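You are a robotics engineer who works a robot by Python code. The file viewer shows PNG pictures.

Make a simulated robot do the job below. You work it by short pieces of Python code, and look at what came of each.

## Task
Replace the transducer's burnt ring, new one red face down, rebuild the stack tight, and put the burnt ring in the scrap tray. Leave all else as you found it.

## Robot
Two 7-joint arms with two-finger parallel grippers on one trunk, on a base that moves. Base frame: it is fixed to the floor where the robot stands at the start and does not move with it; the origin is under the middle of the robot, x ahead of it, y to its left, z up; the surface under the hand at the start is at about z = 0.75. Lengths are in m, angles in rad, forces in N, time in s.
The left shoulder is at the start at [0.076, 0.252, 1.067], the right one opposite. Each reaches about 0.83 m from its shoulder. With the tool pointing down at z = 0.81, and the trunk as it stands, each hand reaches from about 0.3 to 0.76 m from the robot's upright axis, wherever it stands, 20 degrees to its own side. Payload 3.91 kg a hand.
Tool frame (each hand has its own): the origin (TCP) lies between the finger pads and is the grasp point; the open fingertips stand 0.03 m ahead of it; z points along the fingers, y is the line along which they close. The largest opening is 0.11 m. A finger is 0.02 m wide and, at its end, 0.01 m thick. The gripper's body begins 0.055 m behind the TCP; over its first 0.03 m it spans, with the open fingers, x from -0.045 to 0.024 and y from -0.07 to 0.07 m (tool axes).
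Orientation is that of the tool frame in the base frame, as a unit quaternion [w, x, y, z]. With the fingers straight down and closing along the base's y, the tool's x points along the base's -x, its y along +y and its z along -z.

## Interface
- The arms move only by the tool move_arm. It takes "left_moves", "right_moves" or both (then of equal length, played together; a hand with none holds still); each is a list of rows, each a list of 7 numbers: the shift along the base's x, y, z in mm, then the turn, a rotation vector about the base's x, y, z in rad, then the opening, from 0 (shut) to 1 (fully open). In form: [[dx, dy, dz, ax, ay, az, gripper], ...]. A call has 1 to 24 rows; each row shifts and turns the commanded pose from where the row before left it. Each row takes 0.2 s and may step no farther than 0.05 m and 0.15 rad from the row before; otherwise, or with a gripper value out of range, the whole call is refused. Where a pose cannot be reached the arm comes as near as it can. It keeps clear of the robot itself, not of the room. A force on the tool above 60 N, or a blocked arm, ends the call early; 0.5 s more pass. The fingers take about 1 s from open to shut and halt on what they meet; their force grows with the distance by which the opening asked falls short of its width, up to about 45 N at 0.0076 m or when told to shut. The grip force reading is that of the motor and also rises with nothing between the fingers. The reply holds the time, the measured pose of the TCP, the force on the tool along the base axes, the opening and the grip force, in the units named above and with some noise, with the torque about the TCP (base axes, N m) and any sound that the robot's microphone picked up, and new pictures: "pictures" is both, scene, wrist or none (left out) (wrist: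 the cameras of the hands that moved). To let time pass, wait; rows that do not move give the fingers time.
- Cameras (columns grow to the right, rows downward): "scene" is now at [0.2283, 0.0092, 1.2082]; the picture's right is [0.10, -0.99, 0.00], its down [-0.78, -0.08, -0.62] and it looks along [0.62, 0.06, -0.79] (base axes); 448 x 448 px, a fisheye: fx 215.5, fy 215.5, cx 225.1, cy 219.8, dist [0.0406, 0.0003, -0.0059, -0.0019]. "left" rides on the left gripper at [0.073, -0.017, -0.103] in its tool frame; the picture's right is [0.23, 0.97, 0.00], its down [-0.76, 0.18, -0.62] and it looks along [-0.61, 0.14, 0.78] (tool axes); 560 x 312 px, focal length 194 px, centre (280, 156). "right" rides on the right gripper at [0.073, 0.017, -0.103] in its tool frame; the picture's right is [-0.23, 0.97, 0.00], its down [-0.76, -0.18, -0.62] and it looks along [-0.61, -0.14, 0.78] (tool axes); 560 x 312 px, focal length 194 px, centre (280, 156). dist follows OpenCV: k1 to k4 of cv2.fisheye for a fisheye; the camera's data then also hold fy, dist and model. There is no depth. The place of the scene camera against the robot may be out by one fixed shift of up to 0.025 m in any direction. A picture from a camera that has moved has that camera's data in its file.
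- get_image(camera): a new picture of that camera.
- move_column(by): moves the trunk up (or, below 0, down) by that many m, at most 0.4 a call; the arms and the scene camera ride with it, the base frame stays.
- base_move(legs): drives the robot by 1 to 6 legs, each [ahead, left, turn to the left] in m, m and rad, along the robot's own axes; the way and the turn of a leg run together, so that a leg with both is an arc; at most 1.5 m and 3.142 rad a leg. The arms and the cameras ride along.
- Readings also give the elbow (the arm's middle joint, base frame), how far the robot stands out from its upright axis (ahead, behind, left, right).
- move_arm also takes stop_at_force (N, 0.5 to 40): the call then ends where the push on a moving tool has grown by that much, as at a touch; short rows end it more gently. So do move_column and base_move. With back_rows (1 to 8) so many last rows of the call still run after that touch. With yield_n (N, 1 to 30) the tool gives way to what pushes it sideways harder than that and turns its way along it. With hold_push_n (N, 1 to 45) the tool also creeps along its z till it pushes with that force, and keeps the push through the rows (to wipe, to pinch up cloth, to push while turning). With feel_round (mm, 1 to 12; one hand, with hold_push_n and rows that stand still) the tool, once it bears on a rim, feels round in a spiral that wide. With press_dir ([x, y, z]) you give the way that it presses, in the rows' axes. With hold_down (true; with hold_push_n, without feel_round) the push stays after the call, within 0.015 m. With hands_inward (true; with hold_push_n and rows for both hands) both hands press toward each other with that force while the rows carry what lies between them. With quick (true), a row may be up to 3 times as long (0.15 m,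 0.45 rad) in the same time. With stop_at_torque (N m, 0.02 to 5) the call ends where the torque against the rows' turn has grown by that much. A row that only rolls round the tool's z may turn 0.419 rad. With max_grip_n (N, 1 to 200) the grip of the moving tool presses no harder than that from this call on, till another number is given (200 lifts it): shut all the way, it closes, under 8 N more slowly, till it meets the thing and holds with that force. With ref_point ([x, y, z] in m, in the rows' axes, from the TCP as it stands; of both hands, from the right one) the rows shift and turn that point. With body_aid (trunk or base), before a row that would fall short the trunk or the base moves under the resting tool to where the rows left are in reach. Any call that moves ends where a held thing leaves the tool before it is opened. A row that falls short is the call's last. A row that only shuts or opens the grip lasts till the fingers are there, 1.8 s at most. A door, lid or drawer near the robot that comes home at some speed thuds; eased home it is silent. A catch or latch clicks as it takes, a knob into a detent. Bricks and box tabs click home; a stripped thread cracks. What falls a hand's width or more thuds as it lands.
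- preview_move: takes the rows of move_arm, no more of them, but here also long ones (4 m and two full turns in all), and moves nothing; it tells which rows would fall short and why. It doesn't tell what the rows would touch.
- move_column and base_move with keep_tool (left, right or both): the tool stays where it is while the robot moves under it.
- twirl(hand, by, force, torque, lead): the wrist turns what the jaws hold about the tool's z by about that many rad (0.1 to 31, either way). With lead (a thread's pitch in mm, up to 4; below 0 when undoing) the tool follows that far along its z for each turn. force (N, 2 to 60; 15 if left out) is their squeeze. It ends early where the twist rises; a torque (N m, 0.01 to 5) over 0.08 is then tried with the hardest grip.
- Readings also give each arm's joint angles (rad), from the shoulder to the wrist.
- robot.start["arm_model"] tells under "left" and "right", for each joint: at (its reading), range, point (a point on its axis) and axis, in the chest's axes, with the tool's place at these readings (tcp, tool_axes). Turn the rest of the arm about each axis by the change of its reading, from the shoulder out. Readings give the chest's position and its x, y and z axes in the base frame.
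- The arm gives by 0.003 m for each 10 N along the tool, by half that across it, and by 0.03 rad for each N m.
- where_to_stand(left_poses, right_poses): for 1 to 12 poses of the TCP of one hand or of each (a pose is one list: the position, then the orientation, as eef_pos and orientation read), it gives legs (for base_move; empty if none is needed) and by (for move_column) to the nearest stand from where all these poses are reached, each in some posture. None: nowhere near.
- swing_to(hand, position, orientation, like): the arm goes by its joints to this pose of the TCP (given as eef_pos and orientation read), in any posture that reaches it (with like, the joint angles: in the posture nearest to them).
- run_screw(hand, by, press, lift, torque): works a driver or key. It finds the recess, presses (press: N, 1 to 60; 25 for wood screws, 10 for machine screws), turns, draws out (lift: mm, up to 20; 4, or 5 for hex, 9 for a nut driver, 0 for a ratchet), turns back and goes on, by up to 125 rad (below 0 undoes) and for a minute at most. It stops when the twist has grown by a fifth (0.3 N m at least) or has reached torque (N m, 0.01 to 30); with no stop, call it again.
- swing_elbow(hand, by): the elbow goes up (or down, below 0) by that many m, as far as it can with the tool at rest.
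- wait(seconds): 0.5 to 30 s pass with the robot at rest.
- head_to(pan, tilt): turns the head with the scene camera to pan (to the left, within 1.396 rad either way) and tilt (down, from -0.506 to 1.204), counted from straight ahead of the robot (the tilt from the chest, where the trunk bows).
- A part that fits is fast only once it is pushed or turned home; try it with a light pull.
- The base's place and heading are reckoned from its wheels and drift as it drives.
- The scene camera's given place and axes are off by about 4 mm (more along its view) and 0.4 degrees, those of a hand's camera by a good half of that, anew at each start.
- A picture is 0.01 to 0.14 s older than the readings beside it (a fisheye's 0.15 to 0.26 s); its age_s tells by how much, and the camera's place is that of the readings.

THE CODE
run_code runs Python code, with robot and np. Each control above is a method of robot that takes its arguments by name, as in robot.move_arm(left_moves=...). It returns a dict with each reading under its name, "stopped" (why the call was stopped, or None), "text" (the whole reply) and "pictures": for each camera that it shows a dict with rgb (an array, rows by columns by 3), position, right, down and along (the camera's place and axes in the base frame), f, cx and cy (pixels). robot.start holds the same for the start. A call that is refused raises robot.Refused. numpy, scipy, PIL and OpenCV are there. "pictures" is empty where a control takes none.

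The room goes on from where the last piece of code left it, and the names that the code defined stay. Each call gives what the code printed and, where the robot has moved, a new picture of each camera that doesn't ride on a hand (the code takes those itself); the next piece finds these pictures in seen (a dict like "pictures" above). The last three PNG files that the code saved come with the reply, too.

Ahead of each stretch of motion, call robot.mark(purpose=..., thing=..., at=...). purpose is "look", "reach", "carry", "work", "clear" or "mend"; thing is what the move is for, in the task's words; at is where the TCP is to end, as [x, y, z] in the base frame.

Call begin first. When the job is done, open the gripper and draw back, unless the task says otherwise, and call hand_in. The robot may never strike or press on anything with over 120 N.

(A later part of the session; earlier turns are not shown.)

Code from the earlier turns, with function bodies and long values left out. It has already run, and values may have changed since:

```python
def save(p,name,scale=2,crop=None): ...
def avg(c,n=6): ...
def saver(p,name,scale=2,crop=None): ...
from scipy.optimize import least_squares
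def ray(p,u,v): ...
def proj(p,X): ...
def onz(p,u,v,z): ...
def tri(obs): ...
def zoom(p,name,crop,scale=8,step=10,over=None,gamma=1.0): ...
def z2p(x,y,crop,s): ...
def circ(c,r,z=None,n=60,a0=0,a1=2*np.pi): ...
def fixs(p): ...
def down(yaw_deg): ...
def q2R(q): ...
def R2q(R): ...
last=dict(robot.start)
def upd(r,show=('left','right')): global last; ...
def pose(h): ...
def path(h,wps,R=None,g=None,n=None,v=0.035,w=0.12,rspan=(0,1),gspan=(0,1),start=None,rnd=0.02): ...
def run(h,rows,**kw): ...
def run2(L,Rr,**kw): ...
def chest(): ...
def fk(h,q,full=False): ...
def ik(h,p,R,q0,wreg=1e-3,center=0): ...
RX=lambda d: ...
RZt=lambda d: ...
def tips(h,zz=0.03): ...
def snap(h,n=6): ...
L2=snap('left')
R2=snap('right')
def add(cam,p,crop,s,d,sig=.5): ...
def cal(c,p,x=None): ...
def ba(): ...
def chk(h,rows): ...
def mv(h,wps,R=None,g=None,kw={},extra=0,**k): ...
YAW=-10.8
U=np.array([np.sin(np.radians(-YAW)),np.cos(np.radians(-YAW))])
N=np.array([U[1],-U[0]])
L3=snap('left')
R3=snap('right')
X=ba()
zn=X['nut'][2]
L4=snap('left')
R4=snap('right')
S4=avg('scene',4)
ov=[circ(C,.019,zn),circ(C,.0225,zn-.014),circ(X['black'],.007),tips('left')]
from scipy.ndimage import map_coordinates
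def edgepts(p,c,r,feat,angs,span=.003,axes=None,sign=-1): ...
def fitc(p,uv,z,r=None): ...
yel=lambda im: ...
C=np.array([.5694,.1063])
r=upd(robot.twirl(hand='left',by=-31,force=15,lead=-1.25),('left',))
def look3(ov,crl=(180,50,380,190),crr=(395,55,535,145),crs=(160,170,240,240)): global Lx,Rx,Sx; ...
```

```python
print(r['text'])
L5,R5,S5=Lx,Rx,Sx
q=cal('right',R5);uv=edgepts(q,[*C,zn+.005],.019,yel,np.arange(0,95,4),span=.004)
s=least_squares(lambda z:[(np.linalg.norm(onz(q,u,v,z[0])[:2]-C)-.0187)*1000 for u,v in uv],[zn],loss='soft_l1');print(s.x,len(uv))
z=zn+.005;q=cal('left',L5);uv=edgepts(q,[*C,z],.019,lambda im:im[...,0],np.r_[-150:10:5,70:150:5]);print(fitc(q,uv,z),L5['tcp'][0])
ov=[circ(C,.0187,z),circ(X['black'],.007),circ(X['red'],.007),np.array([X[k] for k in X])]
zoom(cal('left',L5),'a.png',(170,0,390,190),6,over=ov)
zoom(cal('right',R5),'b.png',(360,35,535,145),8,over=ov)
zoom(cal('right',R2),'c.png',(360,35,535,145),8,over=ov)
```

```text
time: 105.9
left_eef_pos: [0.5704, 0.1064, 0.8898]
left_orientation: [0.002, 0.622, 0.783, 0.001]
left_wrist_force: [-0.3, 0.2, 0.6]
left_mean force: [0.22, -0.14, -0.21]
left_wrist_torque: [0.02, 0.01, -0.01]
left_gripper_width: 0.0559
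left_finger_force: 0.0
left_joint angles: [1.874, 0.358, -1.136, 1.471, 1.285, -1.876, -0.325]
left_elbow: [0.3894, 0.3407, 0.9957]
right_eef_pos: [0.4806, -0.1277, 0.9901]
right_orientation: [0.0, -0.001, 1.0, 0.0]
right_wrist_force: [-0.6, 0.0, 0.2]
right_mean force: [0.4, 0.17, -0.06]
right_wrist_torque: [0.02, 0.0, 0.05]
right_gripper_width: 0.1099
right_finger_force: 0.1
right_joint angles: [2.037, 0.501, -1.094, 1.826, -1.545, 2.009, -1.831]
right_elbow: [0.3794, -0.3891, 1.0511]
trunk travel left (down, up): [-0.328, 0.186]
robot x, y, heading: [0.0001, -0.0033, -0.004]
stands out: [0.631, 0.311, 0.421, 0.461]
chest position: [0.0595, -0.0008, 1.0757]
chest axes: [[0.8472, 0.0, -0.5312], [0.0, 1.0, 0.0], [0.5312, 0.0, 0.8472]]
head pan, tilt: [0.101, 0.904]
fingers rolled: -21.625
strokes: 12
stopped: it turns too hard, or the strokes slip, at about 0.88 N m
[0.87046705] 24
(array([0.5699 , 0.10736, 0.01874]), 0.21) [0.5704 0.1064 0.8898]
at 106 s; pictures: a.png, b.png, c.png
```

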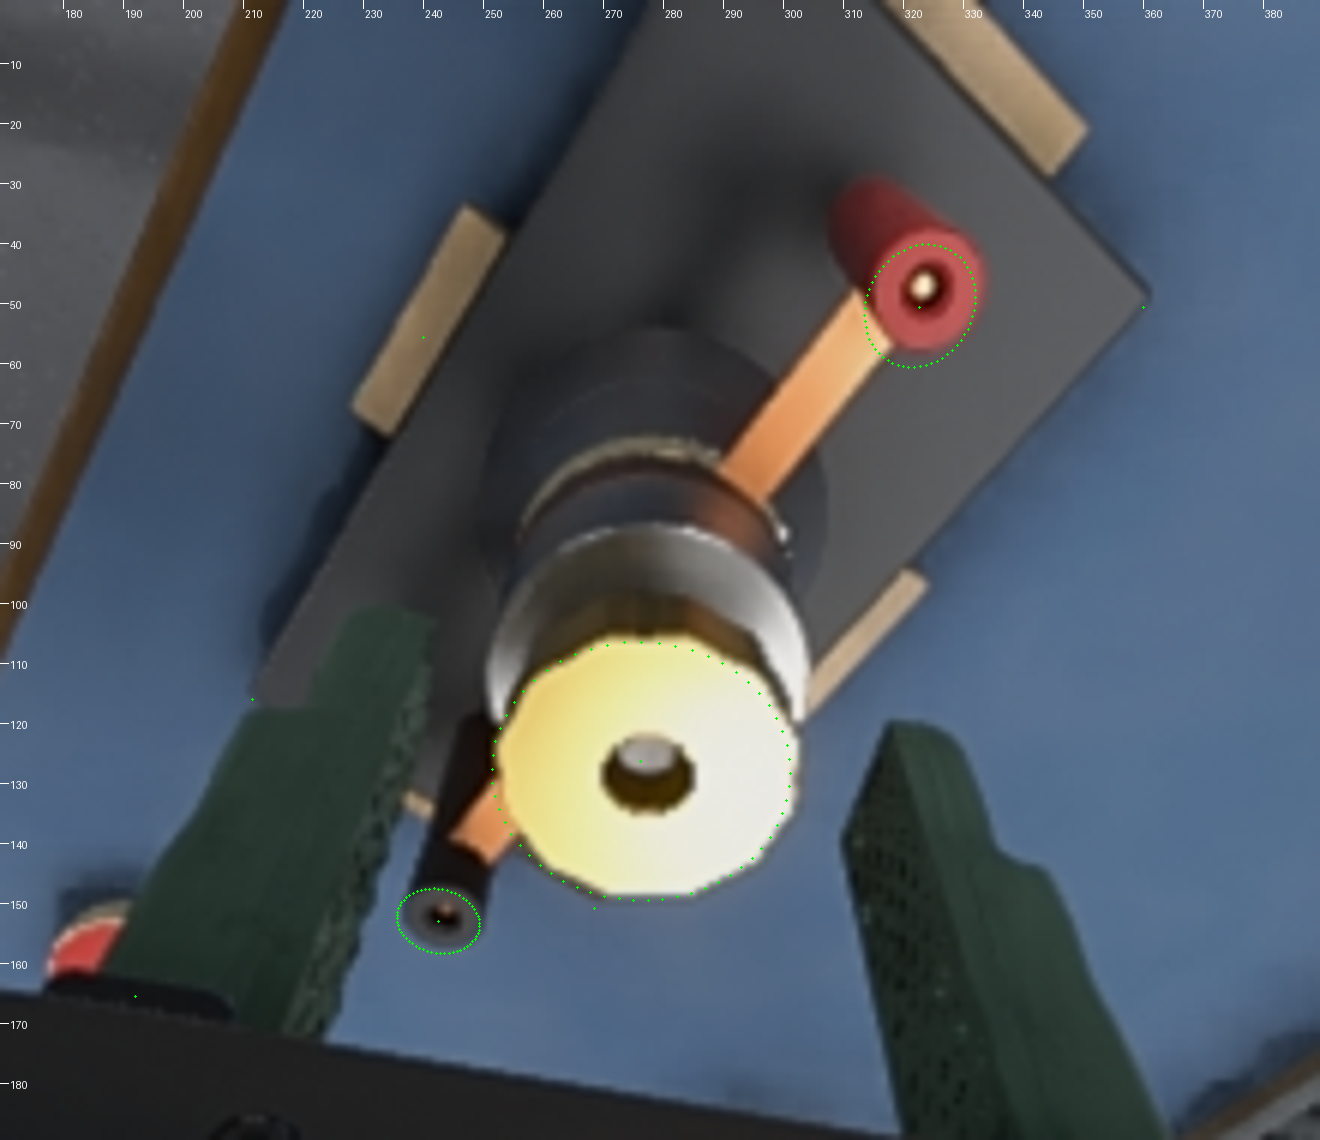

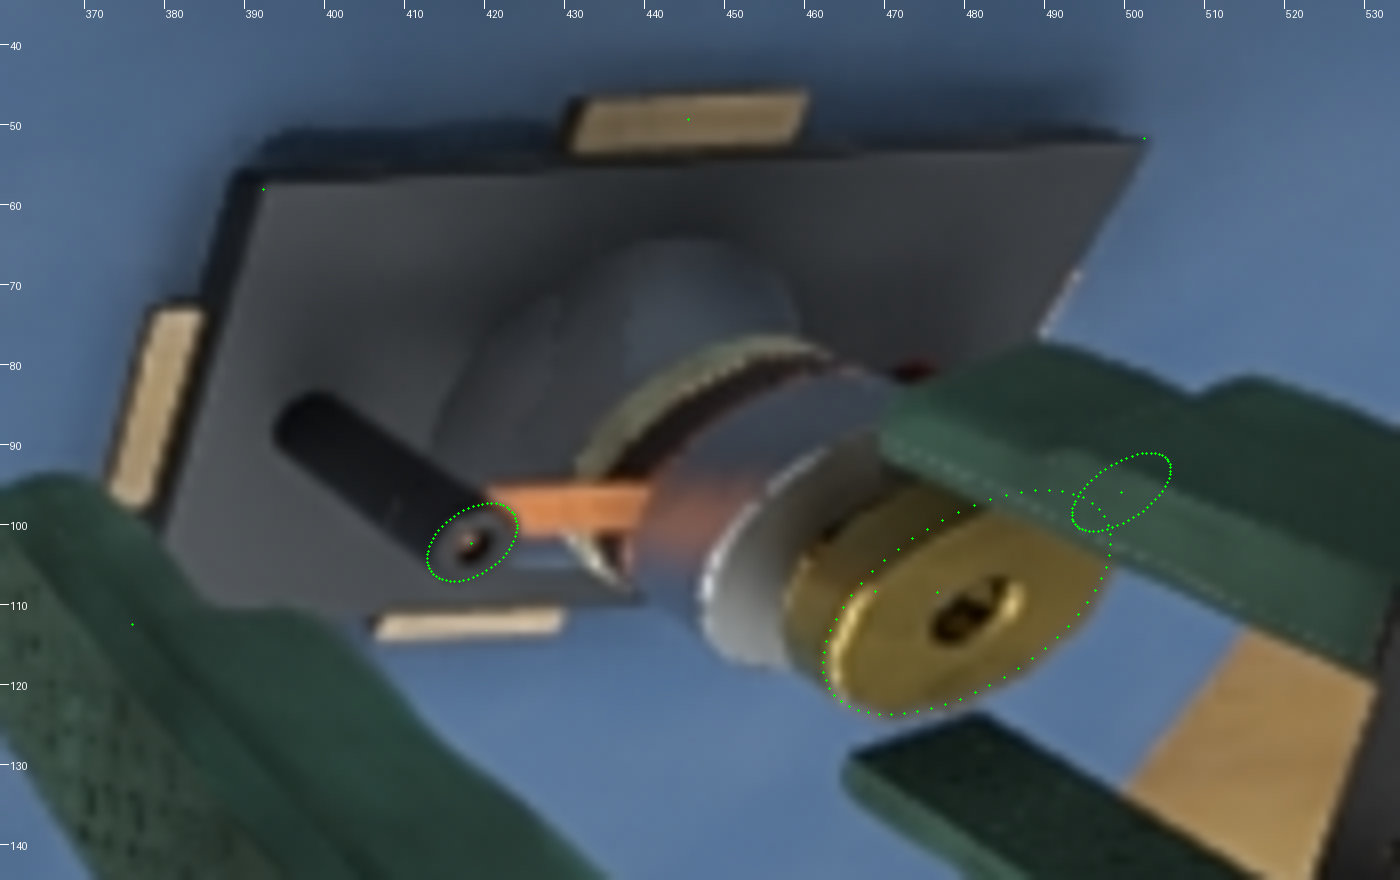

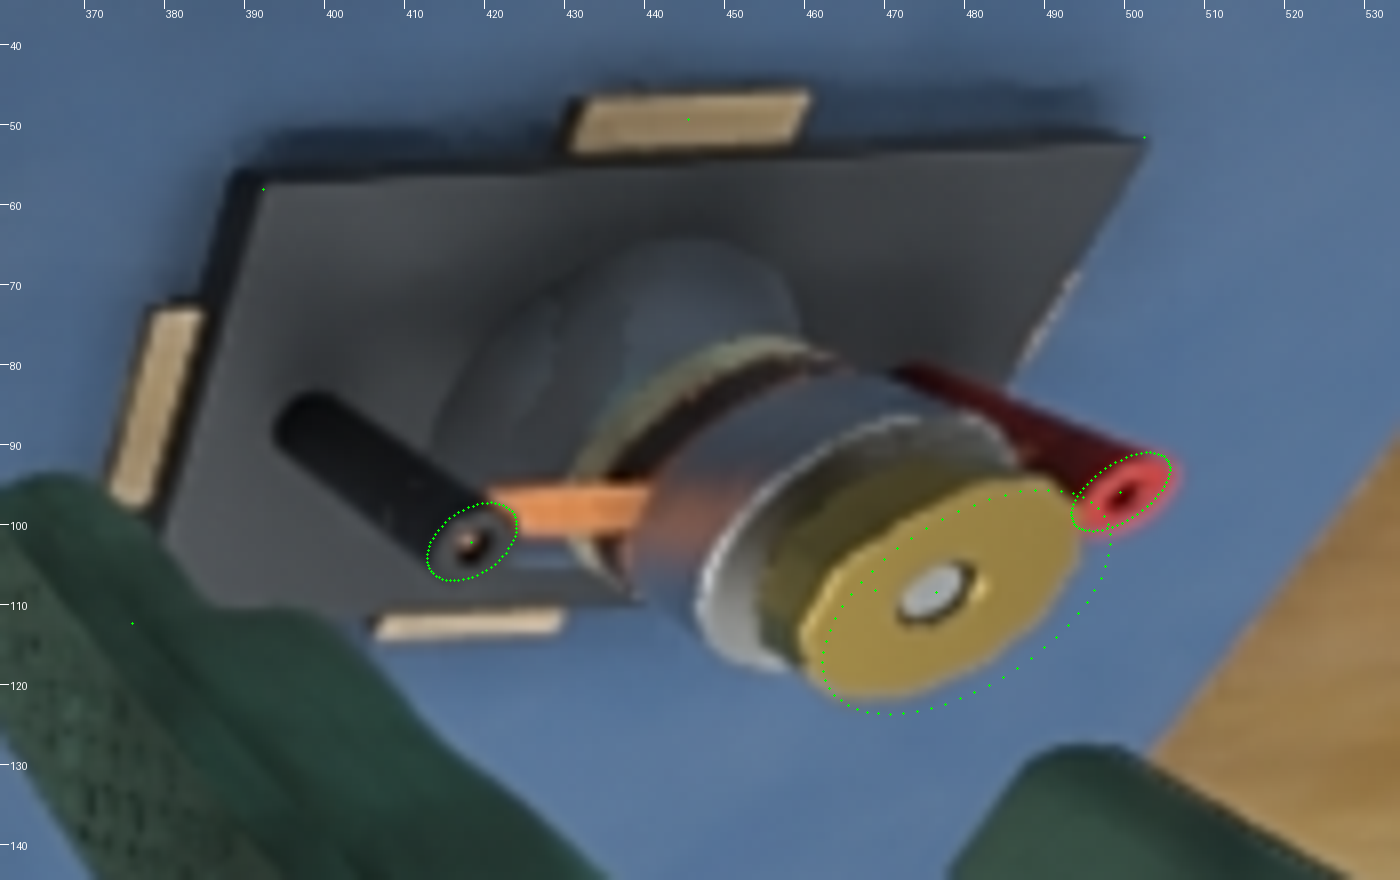

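```python
def flats(q,uv,z,c):
    Y=np.array([onz(q,u,v,z)[:2] for u,v in uv])-c; a=np.arctan2(Y[:,1],Y[:,0]); rr=np.linalg.norm(Y,axis=1)
    A=np.c_[np.ones(len(a)),np.cos(a),np.sin(a),np.cos(12*a),np.sin(12*a)];k=np.linalg.lstsq(A,rr,rcond=None)[0]
    return (np.degrees(np.arctan2(k[4],k[3]))/12+15)%30,np.hypot(k[3],k[4])*1000
uv=edgepts(q,[.5699,.1073,z],.019,lambda im:im[...,0],np.r_[-175:10:2,60:150:2]);fa=flats(q,uv,z,np.array([.5699,.1073]));print(fa)
yw=fa[0]-90
if yw<-84: yw+=30
print(yw)
robot.mark(purpose='work',thing="the transducer's nut",at=[*C,0.895])
mv('left',[[.5696,.1066,.8898]],down(yw),.38,n=4)
run('left',[[0,0,0,0,0,0,0.]],max_grip_n=20)
r=run('left',[[0,0,1,0,0,0,0.]]*3,stop_at_force=4)
```

```text
(np.float64(25.111704620409032), np.float64(0.2544609122178507))
-64.88829537959097
t 107.3 stopped: None
  left [0.5699 0.1065 0.8898] rot [  0.    0.1 -64.8] F [-0.1, 0.8, 0.5] T [0.03, 0.01, 0.0] w 0.0413 g 0.0
   left joints allow a turn about the tool's z of : [2.793, -3.142]
t 108.1 stopped: None
  left [0.5703 0.1065 0.8899] rot [  0.    0.1 -64.8] F [0.8, 0.4, 0.4] T [-0.01, 0.01, 0.0] w 0.0367 g 17.7
   left_mean force : [0.6, 0.13, 0.11]
   right_mean force : [-0.01, -0.12, -0.11]
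   left joints allow a turn about the tool's z of : [2.793, -3.142]
t 109.3 stopped: stopped in row 3 (left hand): the force on the tool changed by as much as was asked; the commanded pose now lies on the row's line, as far along as the tool got
  left [0.5703 0.1065 0.8899] rot [  0.    0.1 -64.8] F [-0.2, -0.2, 0.5] T [0.01, 0.02, 0.03] w 0.0367 g 17.6
   left joints allow a turn about the tool's z of : [2.793, -3.142]
   stopped in row 3 (left hand) : the force on the tool changed by as much as was asked; the commanded pose now lies on the row's line, as far along as the tool got
at 109 s; pictures: scene
```

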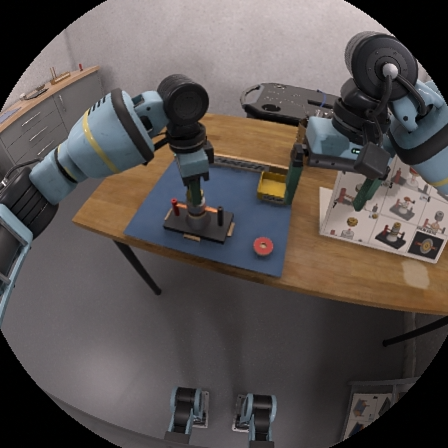

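```python
robot.mark(purpose='work',thing="the transducer's nut",at=[*C,0.895])
rows=[[0,0,.14*1.25/6.283,0,0,.14,0.]]*20
r=run('left',chk('left',rows),stop_at_torque=0.4);print(last['left_joint angles'])
```

```text
t 116.1 stopped: None
  left [0.5694 0.107  0.8919] rot [-0.3 -0.3 95.3] F [2.6, -2.0, -0.4] T [-0.05, -0.11, -0.31] w 0.0366 g 17.7
   left joints allow a turn about the tool's z of : [5.585, -0.349]
[1.967, 0.389, -1.271, 1.477, 1.388, -1.787, 2.704]
at 116 s; pictures: scene
```

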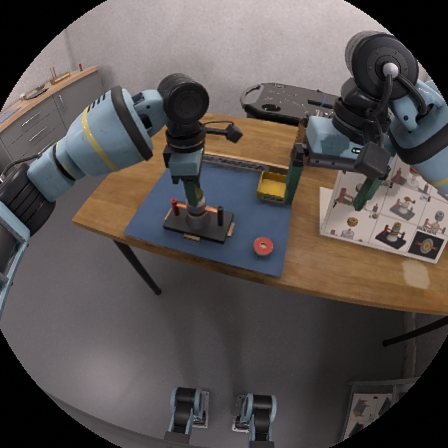

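```python
look3([circ(C,.0187,zn+.0055),circ(X['black'],.007),circ(X['red'],.007),np.array([X[k] for k in X])],crl=(170,0,390,190),crr=(360,35,535,145))
print(r['text'])
```

```text
time: 116.1
left_eef_pos: [0.5694, 0.107, 0.8919]
left_orientation: [-0.002, 0.739, -0.674, 0.002]
left_wrist_force: [2.6, -2.0, -0.4]
left_wrist_torque: [-0.05, -0.11, -0.31]
left_gripper_width: 0.0366
left_finger_force: 17.7
left_joint angles: [1.967, 0.389, -1.271, 1.477, 1.388, -1.787, 2.704]
left_elbow: [0.393, 0.3508, 1.0193]
right_eef_pos: [0.4809, -0.1279, 0.9899]
right_orientation: [0.0, -0.001, 1.0, 0.0]
right_wrist_force: [0.2, 0.0, -1.1]
right_wrist_torque: [-0.01, -0.03, 0.01]
right_gripper_width: 0.1099
right_finger_force: 0.0
right_joint angles: [2.04, 0.499, -1.093, 1.826, -1.541, 2.011, -1.829]
right_elbow: [0.382, -0.3898, 1.0495]
left joints allow a turn about the tool's z of: [5.585, -0.349]
trunk travel left (down, up): [-0.327, 0.187]
robot x, y, heading: [0.0001, -0.0033, -0.004]
stands out: [0.628, 0.311, 0.427, 0.461]
chest position: [0.0599, -0.0004, 1.0745]
chest axes: [[0.8462, 0.0, -0.5329], [0.0001, 1.0, 0.0002], [0.5329, -0.0002, 0.8462]]
head pan, tilt: [0.101, 0.904]
at 116 s; pictures: a.png, b.png, c.png
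```

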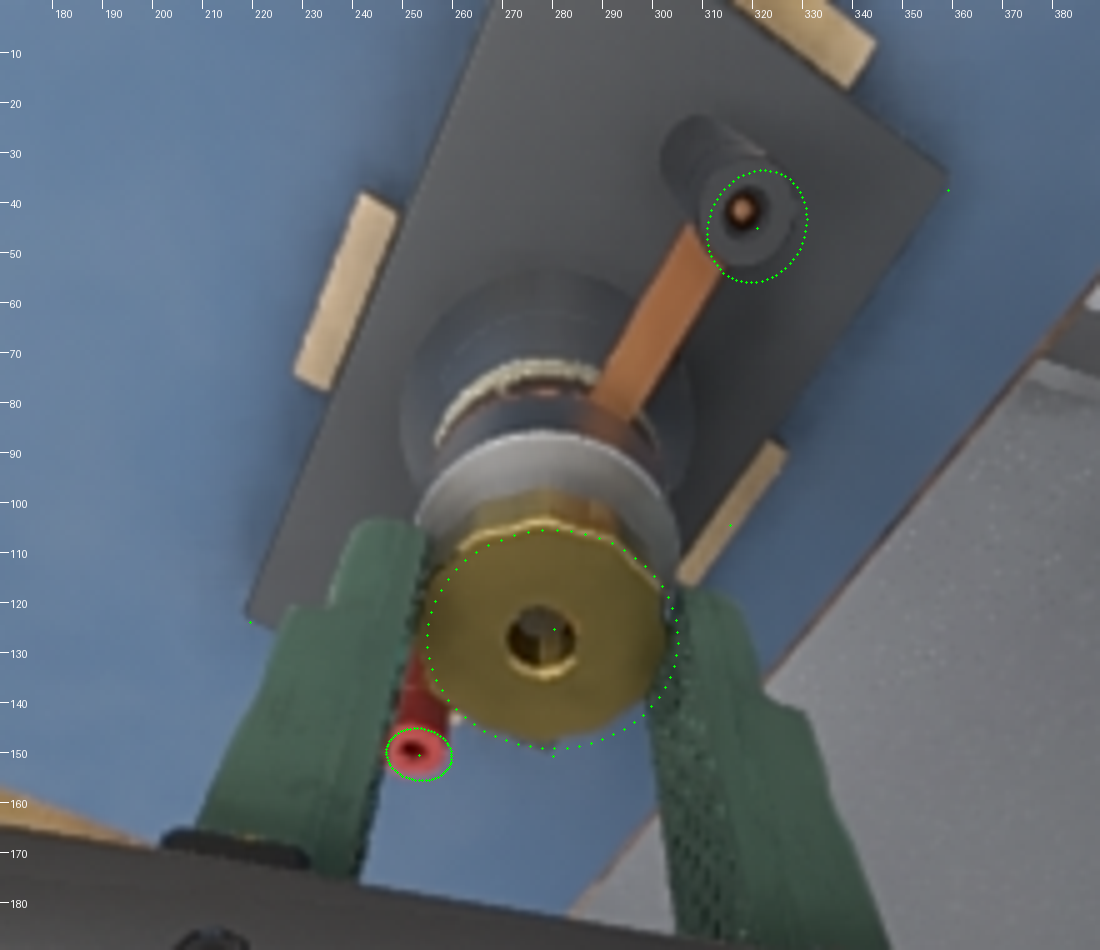

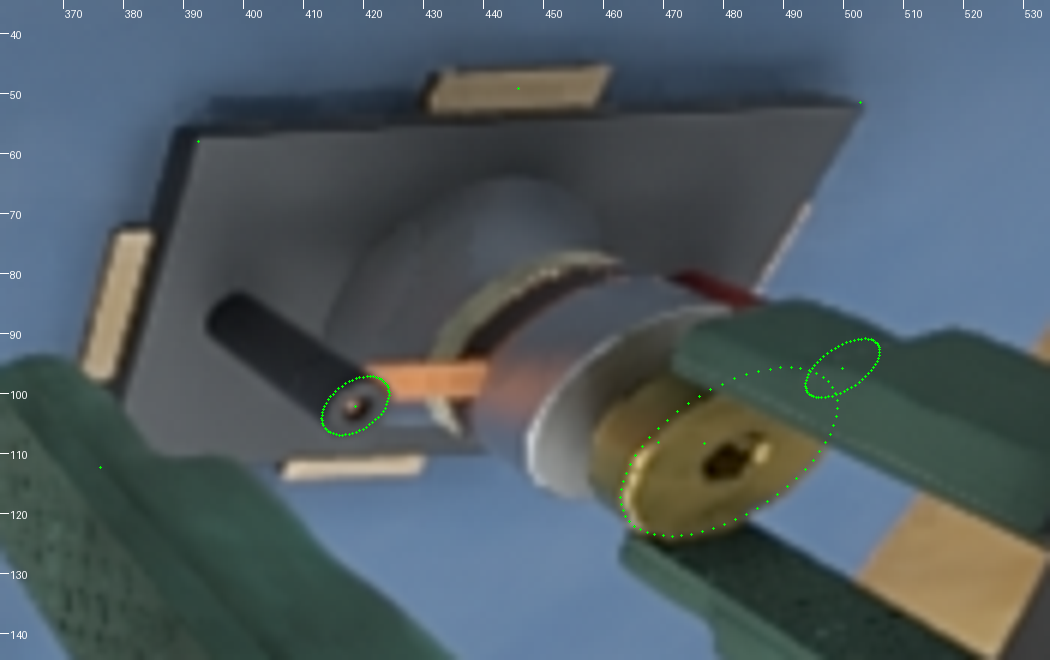

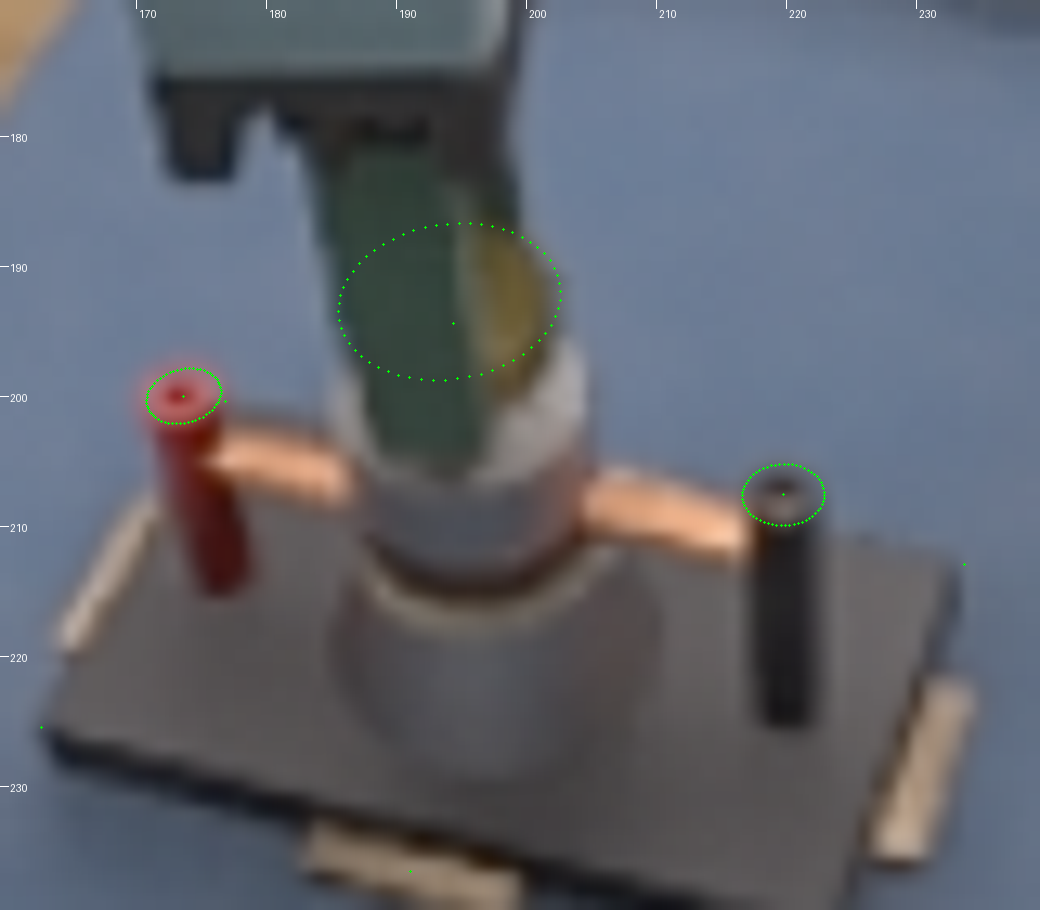

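```python
L6,R6,S6=Lx,Rx,Sx
add('left',L5,(170,0),6,dict(black=(442,916),red=(927,289),plateBL=(1149,294),cleatF=(429,322),nut5=(648,776)))
add('left',L6,(170,0),5,dict(black=(745,210),red=(414,749),plateFR=(949,175),plateBL=(245,614),nut6=(542,638)))
add('right',R5,(360,35),8,dict(nut5=(972,613)))
add('right',R6,(360,35),6,dict(nut6=(730,459)))
X=ba()
for nm,p,z in (('R2',R2,zn),('R4',R4,zn+.001),('R5',R5,zn+.005),('R6',R6,zn+.006)):
    q=cal('right',p);uv=edgepts(q,[*C,z],.019,yel,np.arange(20,80,3),span=.004)
    s=least_squares(lambda z:[(np.linalg.norm(onz(q,u,v,z[0])[:2]-X['nut'][:2])-.0187)*1000 for u,v in uv],[zn],loss='soft_l1');print(nm,s.x,len(uv),uv.mean(0))
zoom(cal('right',R5),'a.png',(440,85,510,135),16);zoom(cal('right',R6),'b.png',(440,85,510,135),16);zoom(cal('left',L6),'c.png',(240,85,320,160),14,gamma=.7)
```

```text
left [ 1.3  0.5  1.5  1.7  1.  -5.8]
right [ 0.1 -1.5  3.2 -2.  -1.1  2.9]
scene [ 5.3 -6.9 14.9 -0.  -0.9  0.3]
dw 0.0007858030422455793 rms 0.7453682238664311
black [0.5599 0.0494 0.8364] [0.3 0.3 0.9]
cleatF [0.5217 0.1163 0.766 ] [0.4 0.5 1.3]
matFL [0.5181 0.3052 0.7586] [1.4 1.9 3.8]
matFR [ 0.4398 -0.0982  0.7586] [1.1 1.  3.8]
nut [0.5709 0.1065 0.8617] [0.5 0.3 1.1]
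nut5 [0.5706 0.1067 0.8682] [0.4 0.4 0.9]
nut6 [0.5708 0.1062 0.8684] [0.4 0.7 1.3]
plateBL [0.6286 0.1767 0.7741] [0.5 0.5 1.2]
plateBR [0.5998 0.0197 0.7741] [0.6 0.8 1.2]
plateFL [0.542  0.1925 0.7741] [0.5 0.5 1.2]
plateFR [0.5131 0.0366 0.7741] [0.6 0.4 1.2]
red [0.5816 0.1637 0.827 ] [0.4 0.5 1.1]
ring [ 0.5083 -0.0553  0.7764] [0.8 0.7 1.6]
R2 [0.86218825] 20 [485.97022626 114.33319765]
R4 [0.86323973] 16 [488.14074379 113.70032923]
R5 [0.86790395] 20 [489.73433382 116.44837799]
R6 [0.86801349] 19 [490.57792659 116.0731183 ]
at 116 s; pictures: a.png, b.png, c.png
```

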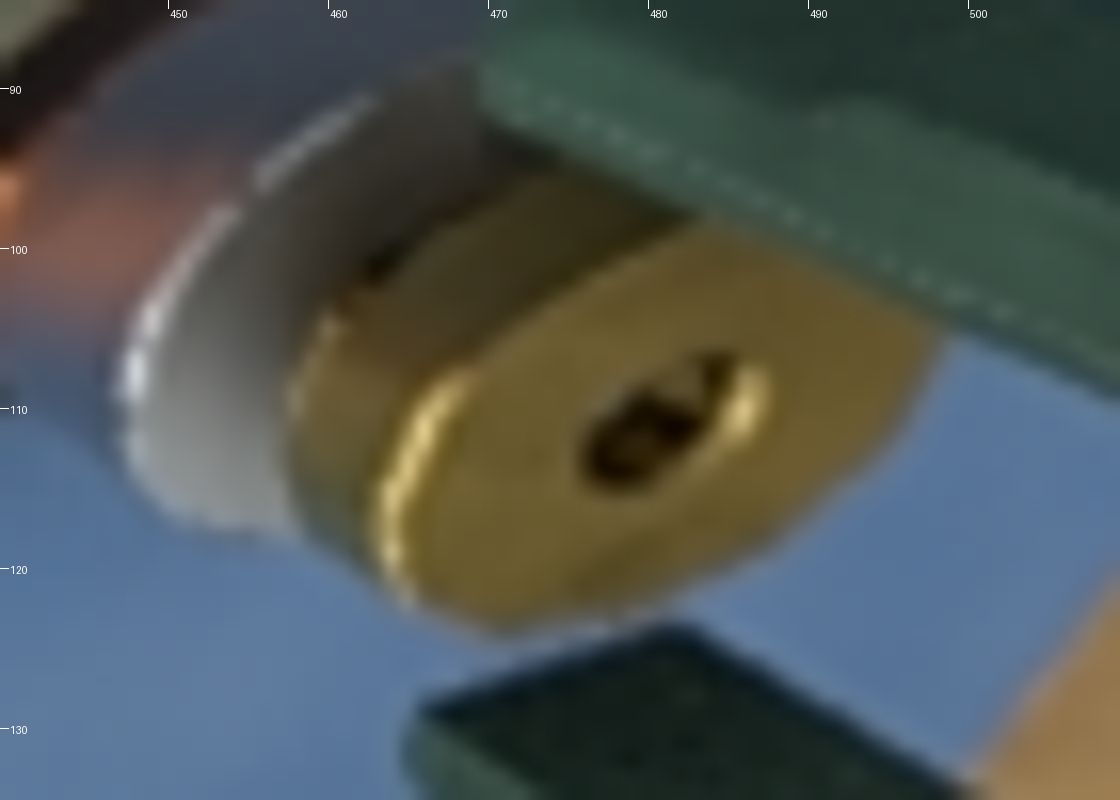

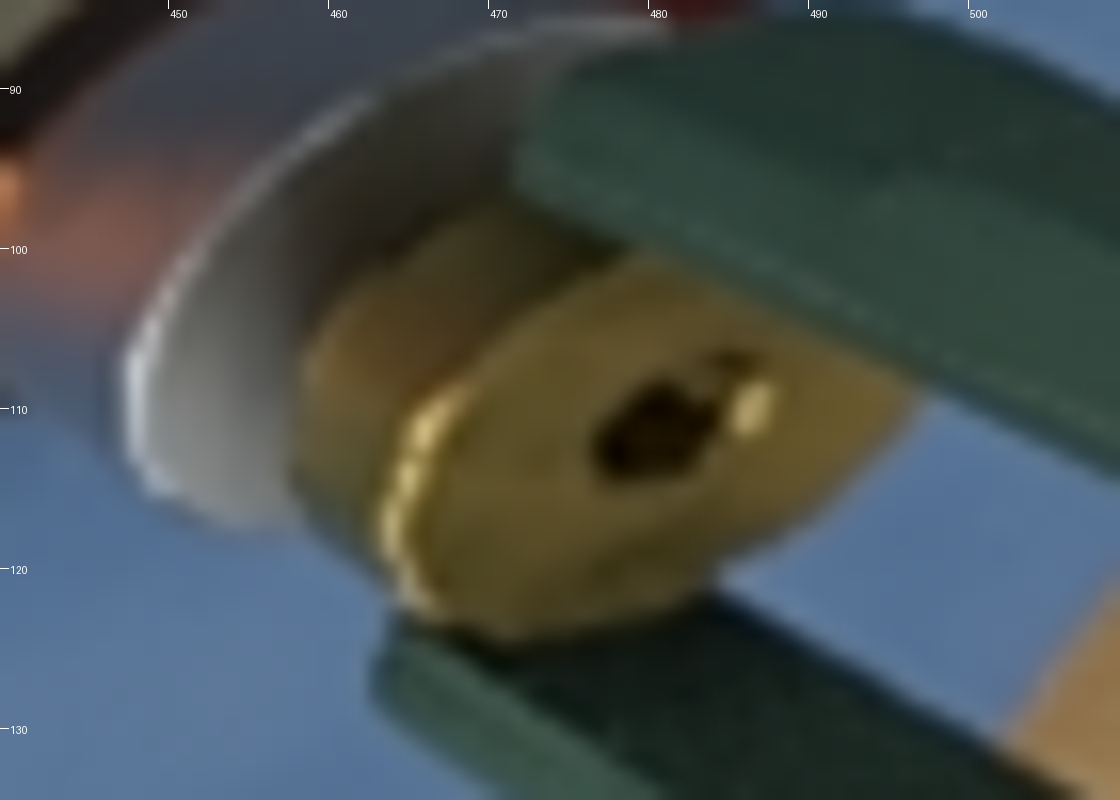

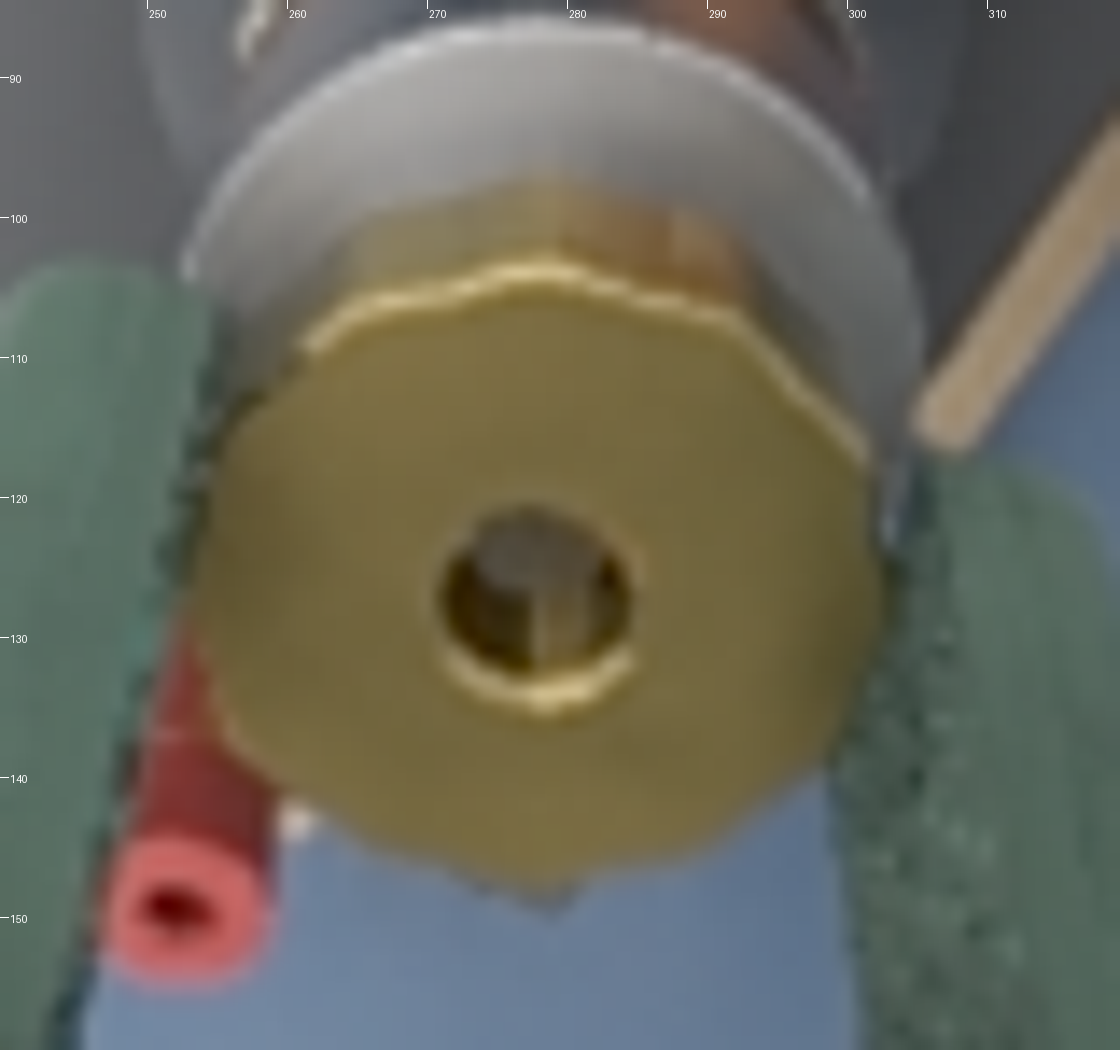

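```python
C=np.array([.5707,.1066]);zn=X['nut'][2]
robot.mark(purpose='work',thing="the transducer's nut",at=[*C,0.897])
r=upd(robot.twirl(hand='left',by=-12.5,force=25,torque=1.0,lead=-1.25),('left',));print(last['left_joint angles'])
look3([circ(C,.0187,.868),circ(X['black'],.007),circ(X['red'],.007),tips('left')],crl=(200,30,360,170),crr=(400,55,535,145))
```

```text
t 147.1 stopped: it has come off its thread and is still held
  left [0.5717 0.1061 0.8972] rot [ 0.3  0.1 94.4] F [-0.9, -0.6, -2.3] T [-0.01, 0.01, 0.02] w 0.0366 g 22.0
   fingers rolled : -9.425
   strokes : 4
[1.829, 0.323, -1.037, 1.459, 1.218, -1.953, 2.637]
at 147 s; pictures: scene, a.png, b.png, c.png
```

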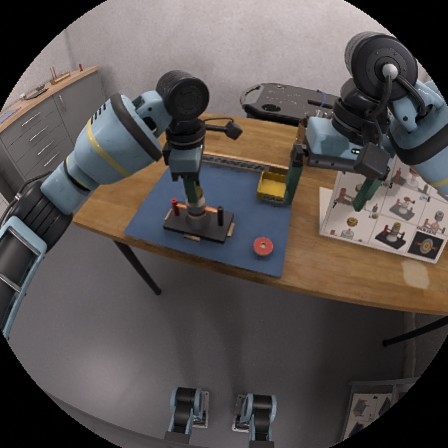

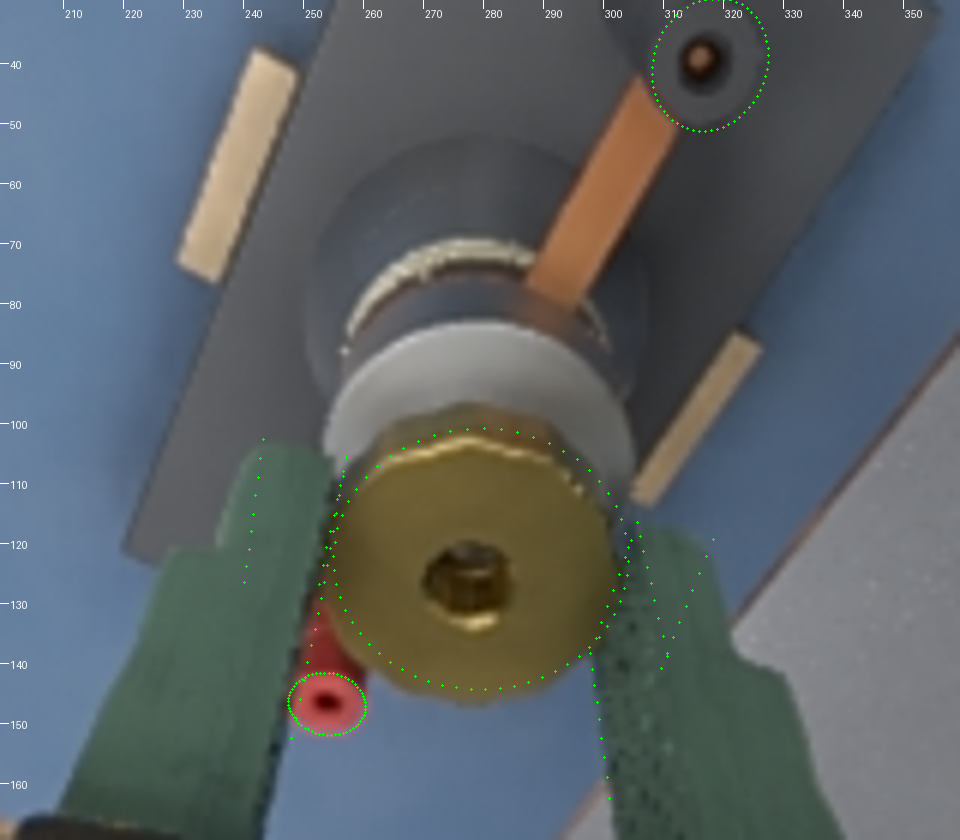

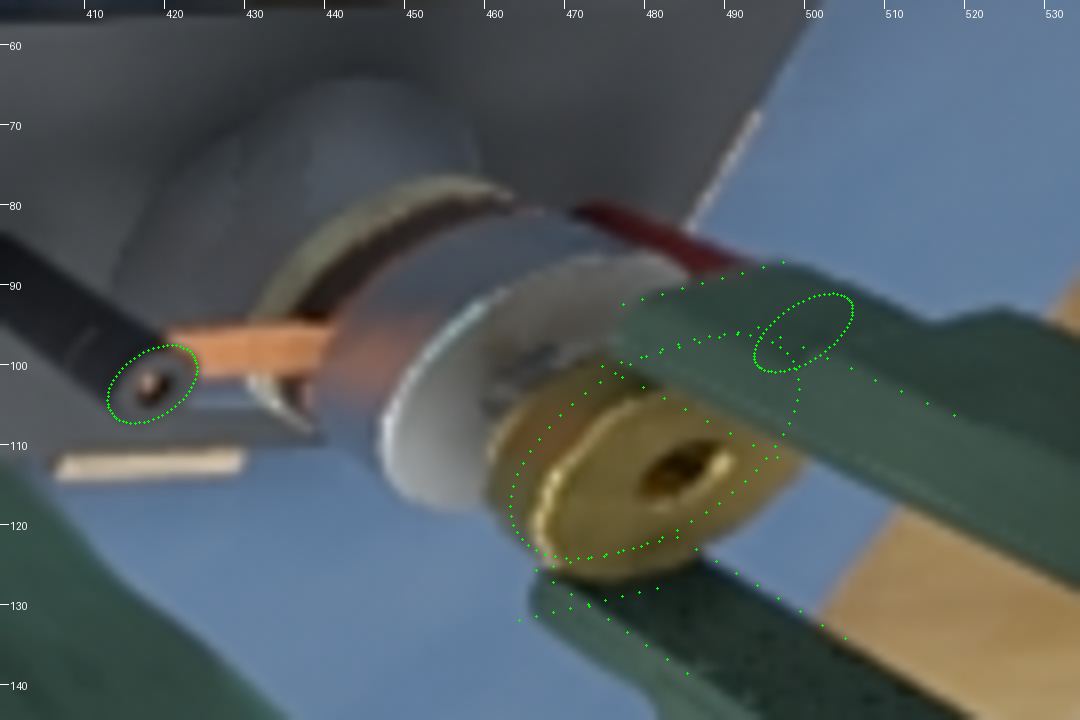

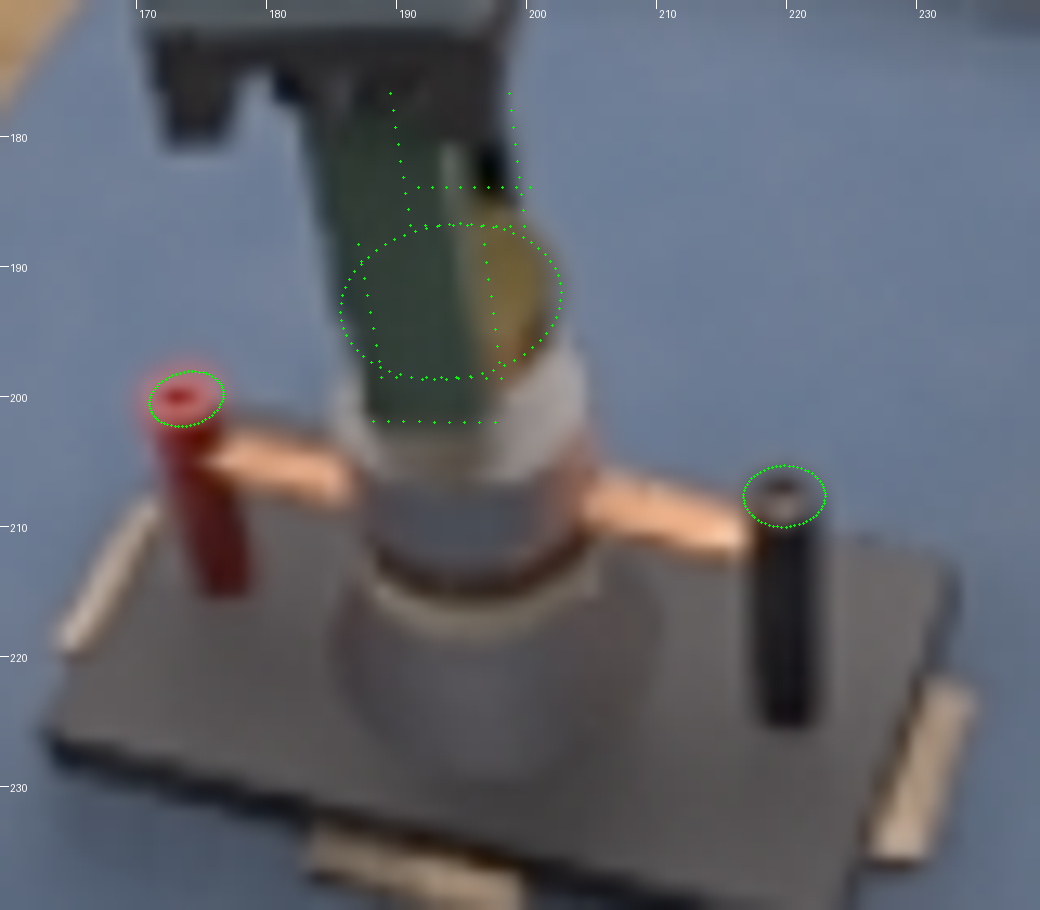

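```python
L7=Lx
PN=C+.135*U-.02*N; PM=C+.135*U+.055*N; ZM=.7586
robot.mark(purpose='carry',thing="the transducer's nut",at=[*PN,0.797])
p,_=pose('left')
r=mv('left',[[p[0],p[1],.907]],n=3,kw=dict(stop_at_force=7))
if not r['stopped']:
    mv('left',[[p[0],p[1],.925],[*PN,.92],[*PN,.806]],down(YAW),rspan=(.04,.85),rnd=.035,n=22)
    r=mv('left',[[*PN,.790]],down(YAW),n=10,kw=dict(stop_at_force=2.5))
look3([circ(C,.004,.860),circ(C,.0225,.8477),circ(X['black'],.007),circ(PN,.0187,pose('left')[0][2]-.024),tips('left')],crl=(200,50,360,190),crr=(400,55,535,145),crs=(130,160,240,250))
```

```text
t 148.1 stopped: None
  left [0.5712 0.1079 0.9058] rot [ 0.3  0.1 94.4] F [0.3, 0.1, -1.8] T [-0.01, -0.03, 0.03] w 0.0366 g 22.2
   left joints allow a turn about the tool's z of : [5.585, -0.349]
t 153.0 stopped: None
  left [0.5772 0.244  0.8069] rot [ -0.1   0.2 -10.6] F [0.1, 0.0, -0.9] T [0.03, -0.01, -0.01] w 0.0366 g 22.0
   left joints allow a turn about the tool's z of : [3.491, -2.443]
t 154.7 stopped: stopped in row 6 (left hand): the force on the tool changed by as much as was asked; the commanded pose now lies on the row's line, as far along as the tool got
  left [0.5754 0.241  0.8008] rot [  0.   -0.3 -11.1] F [0.4, -0.6, 0.4] T [0.0, 0.05, -0.02] w 0.0366 g 22.1
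   left joints allow a turn about the tool's z of : [3.491, -2.443]
   stopped in row 6 (left hand) : the force on the tool changed by as much as was asked; the commanded pose now lies on the row's line, as far along as the tool got
at 155 s; pictures: scene, a.png, b.png, c.png
```

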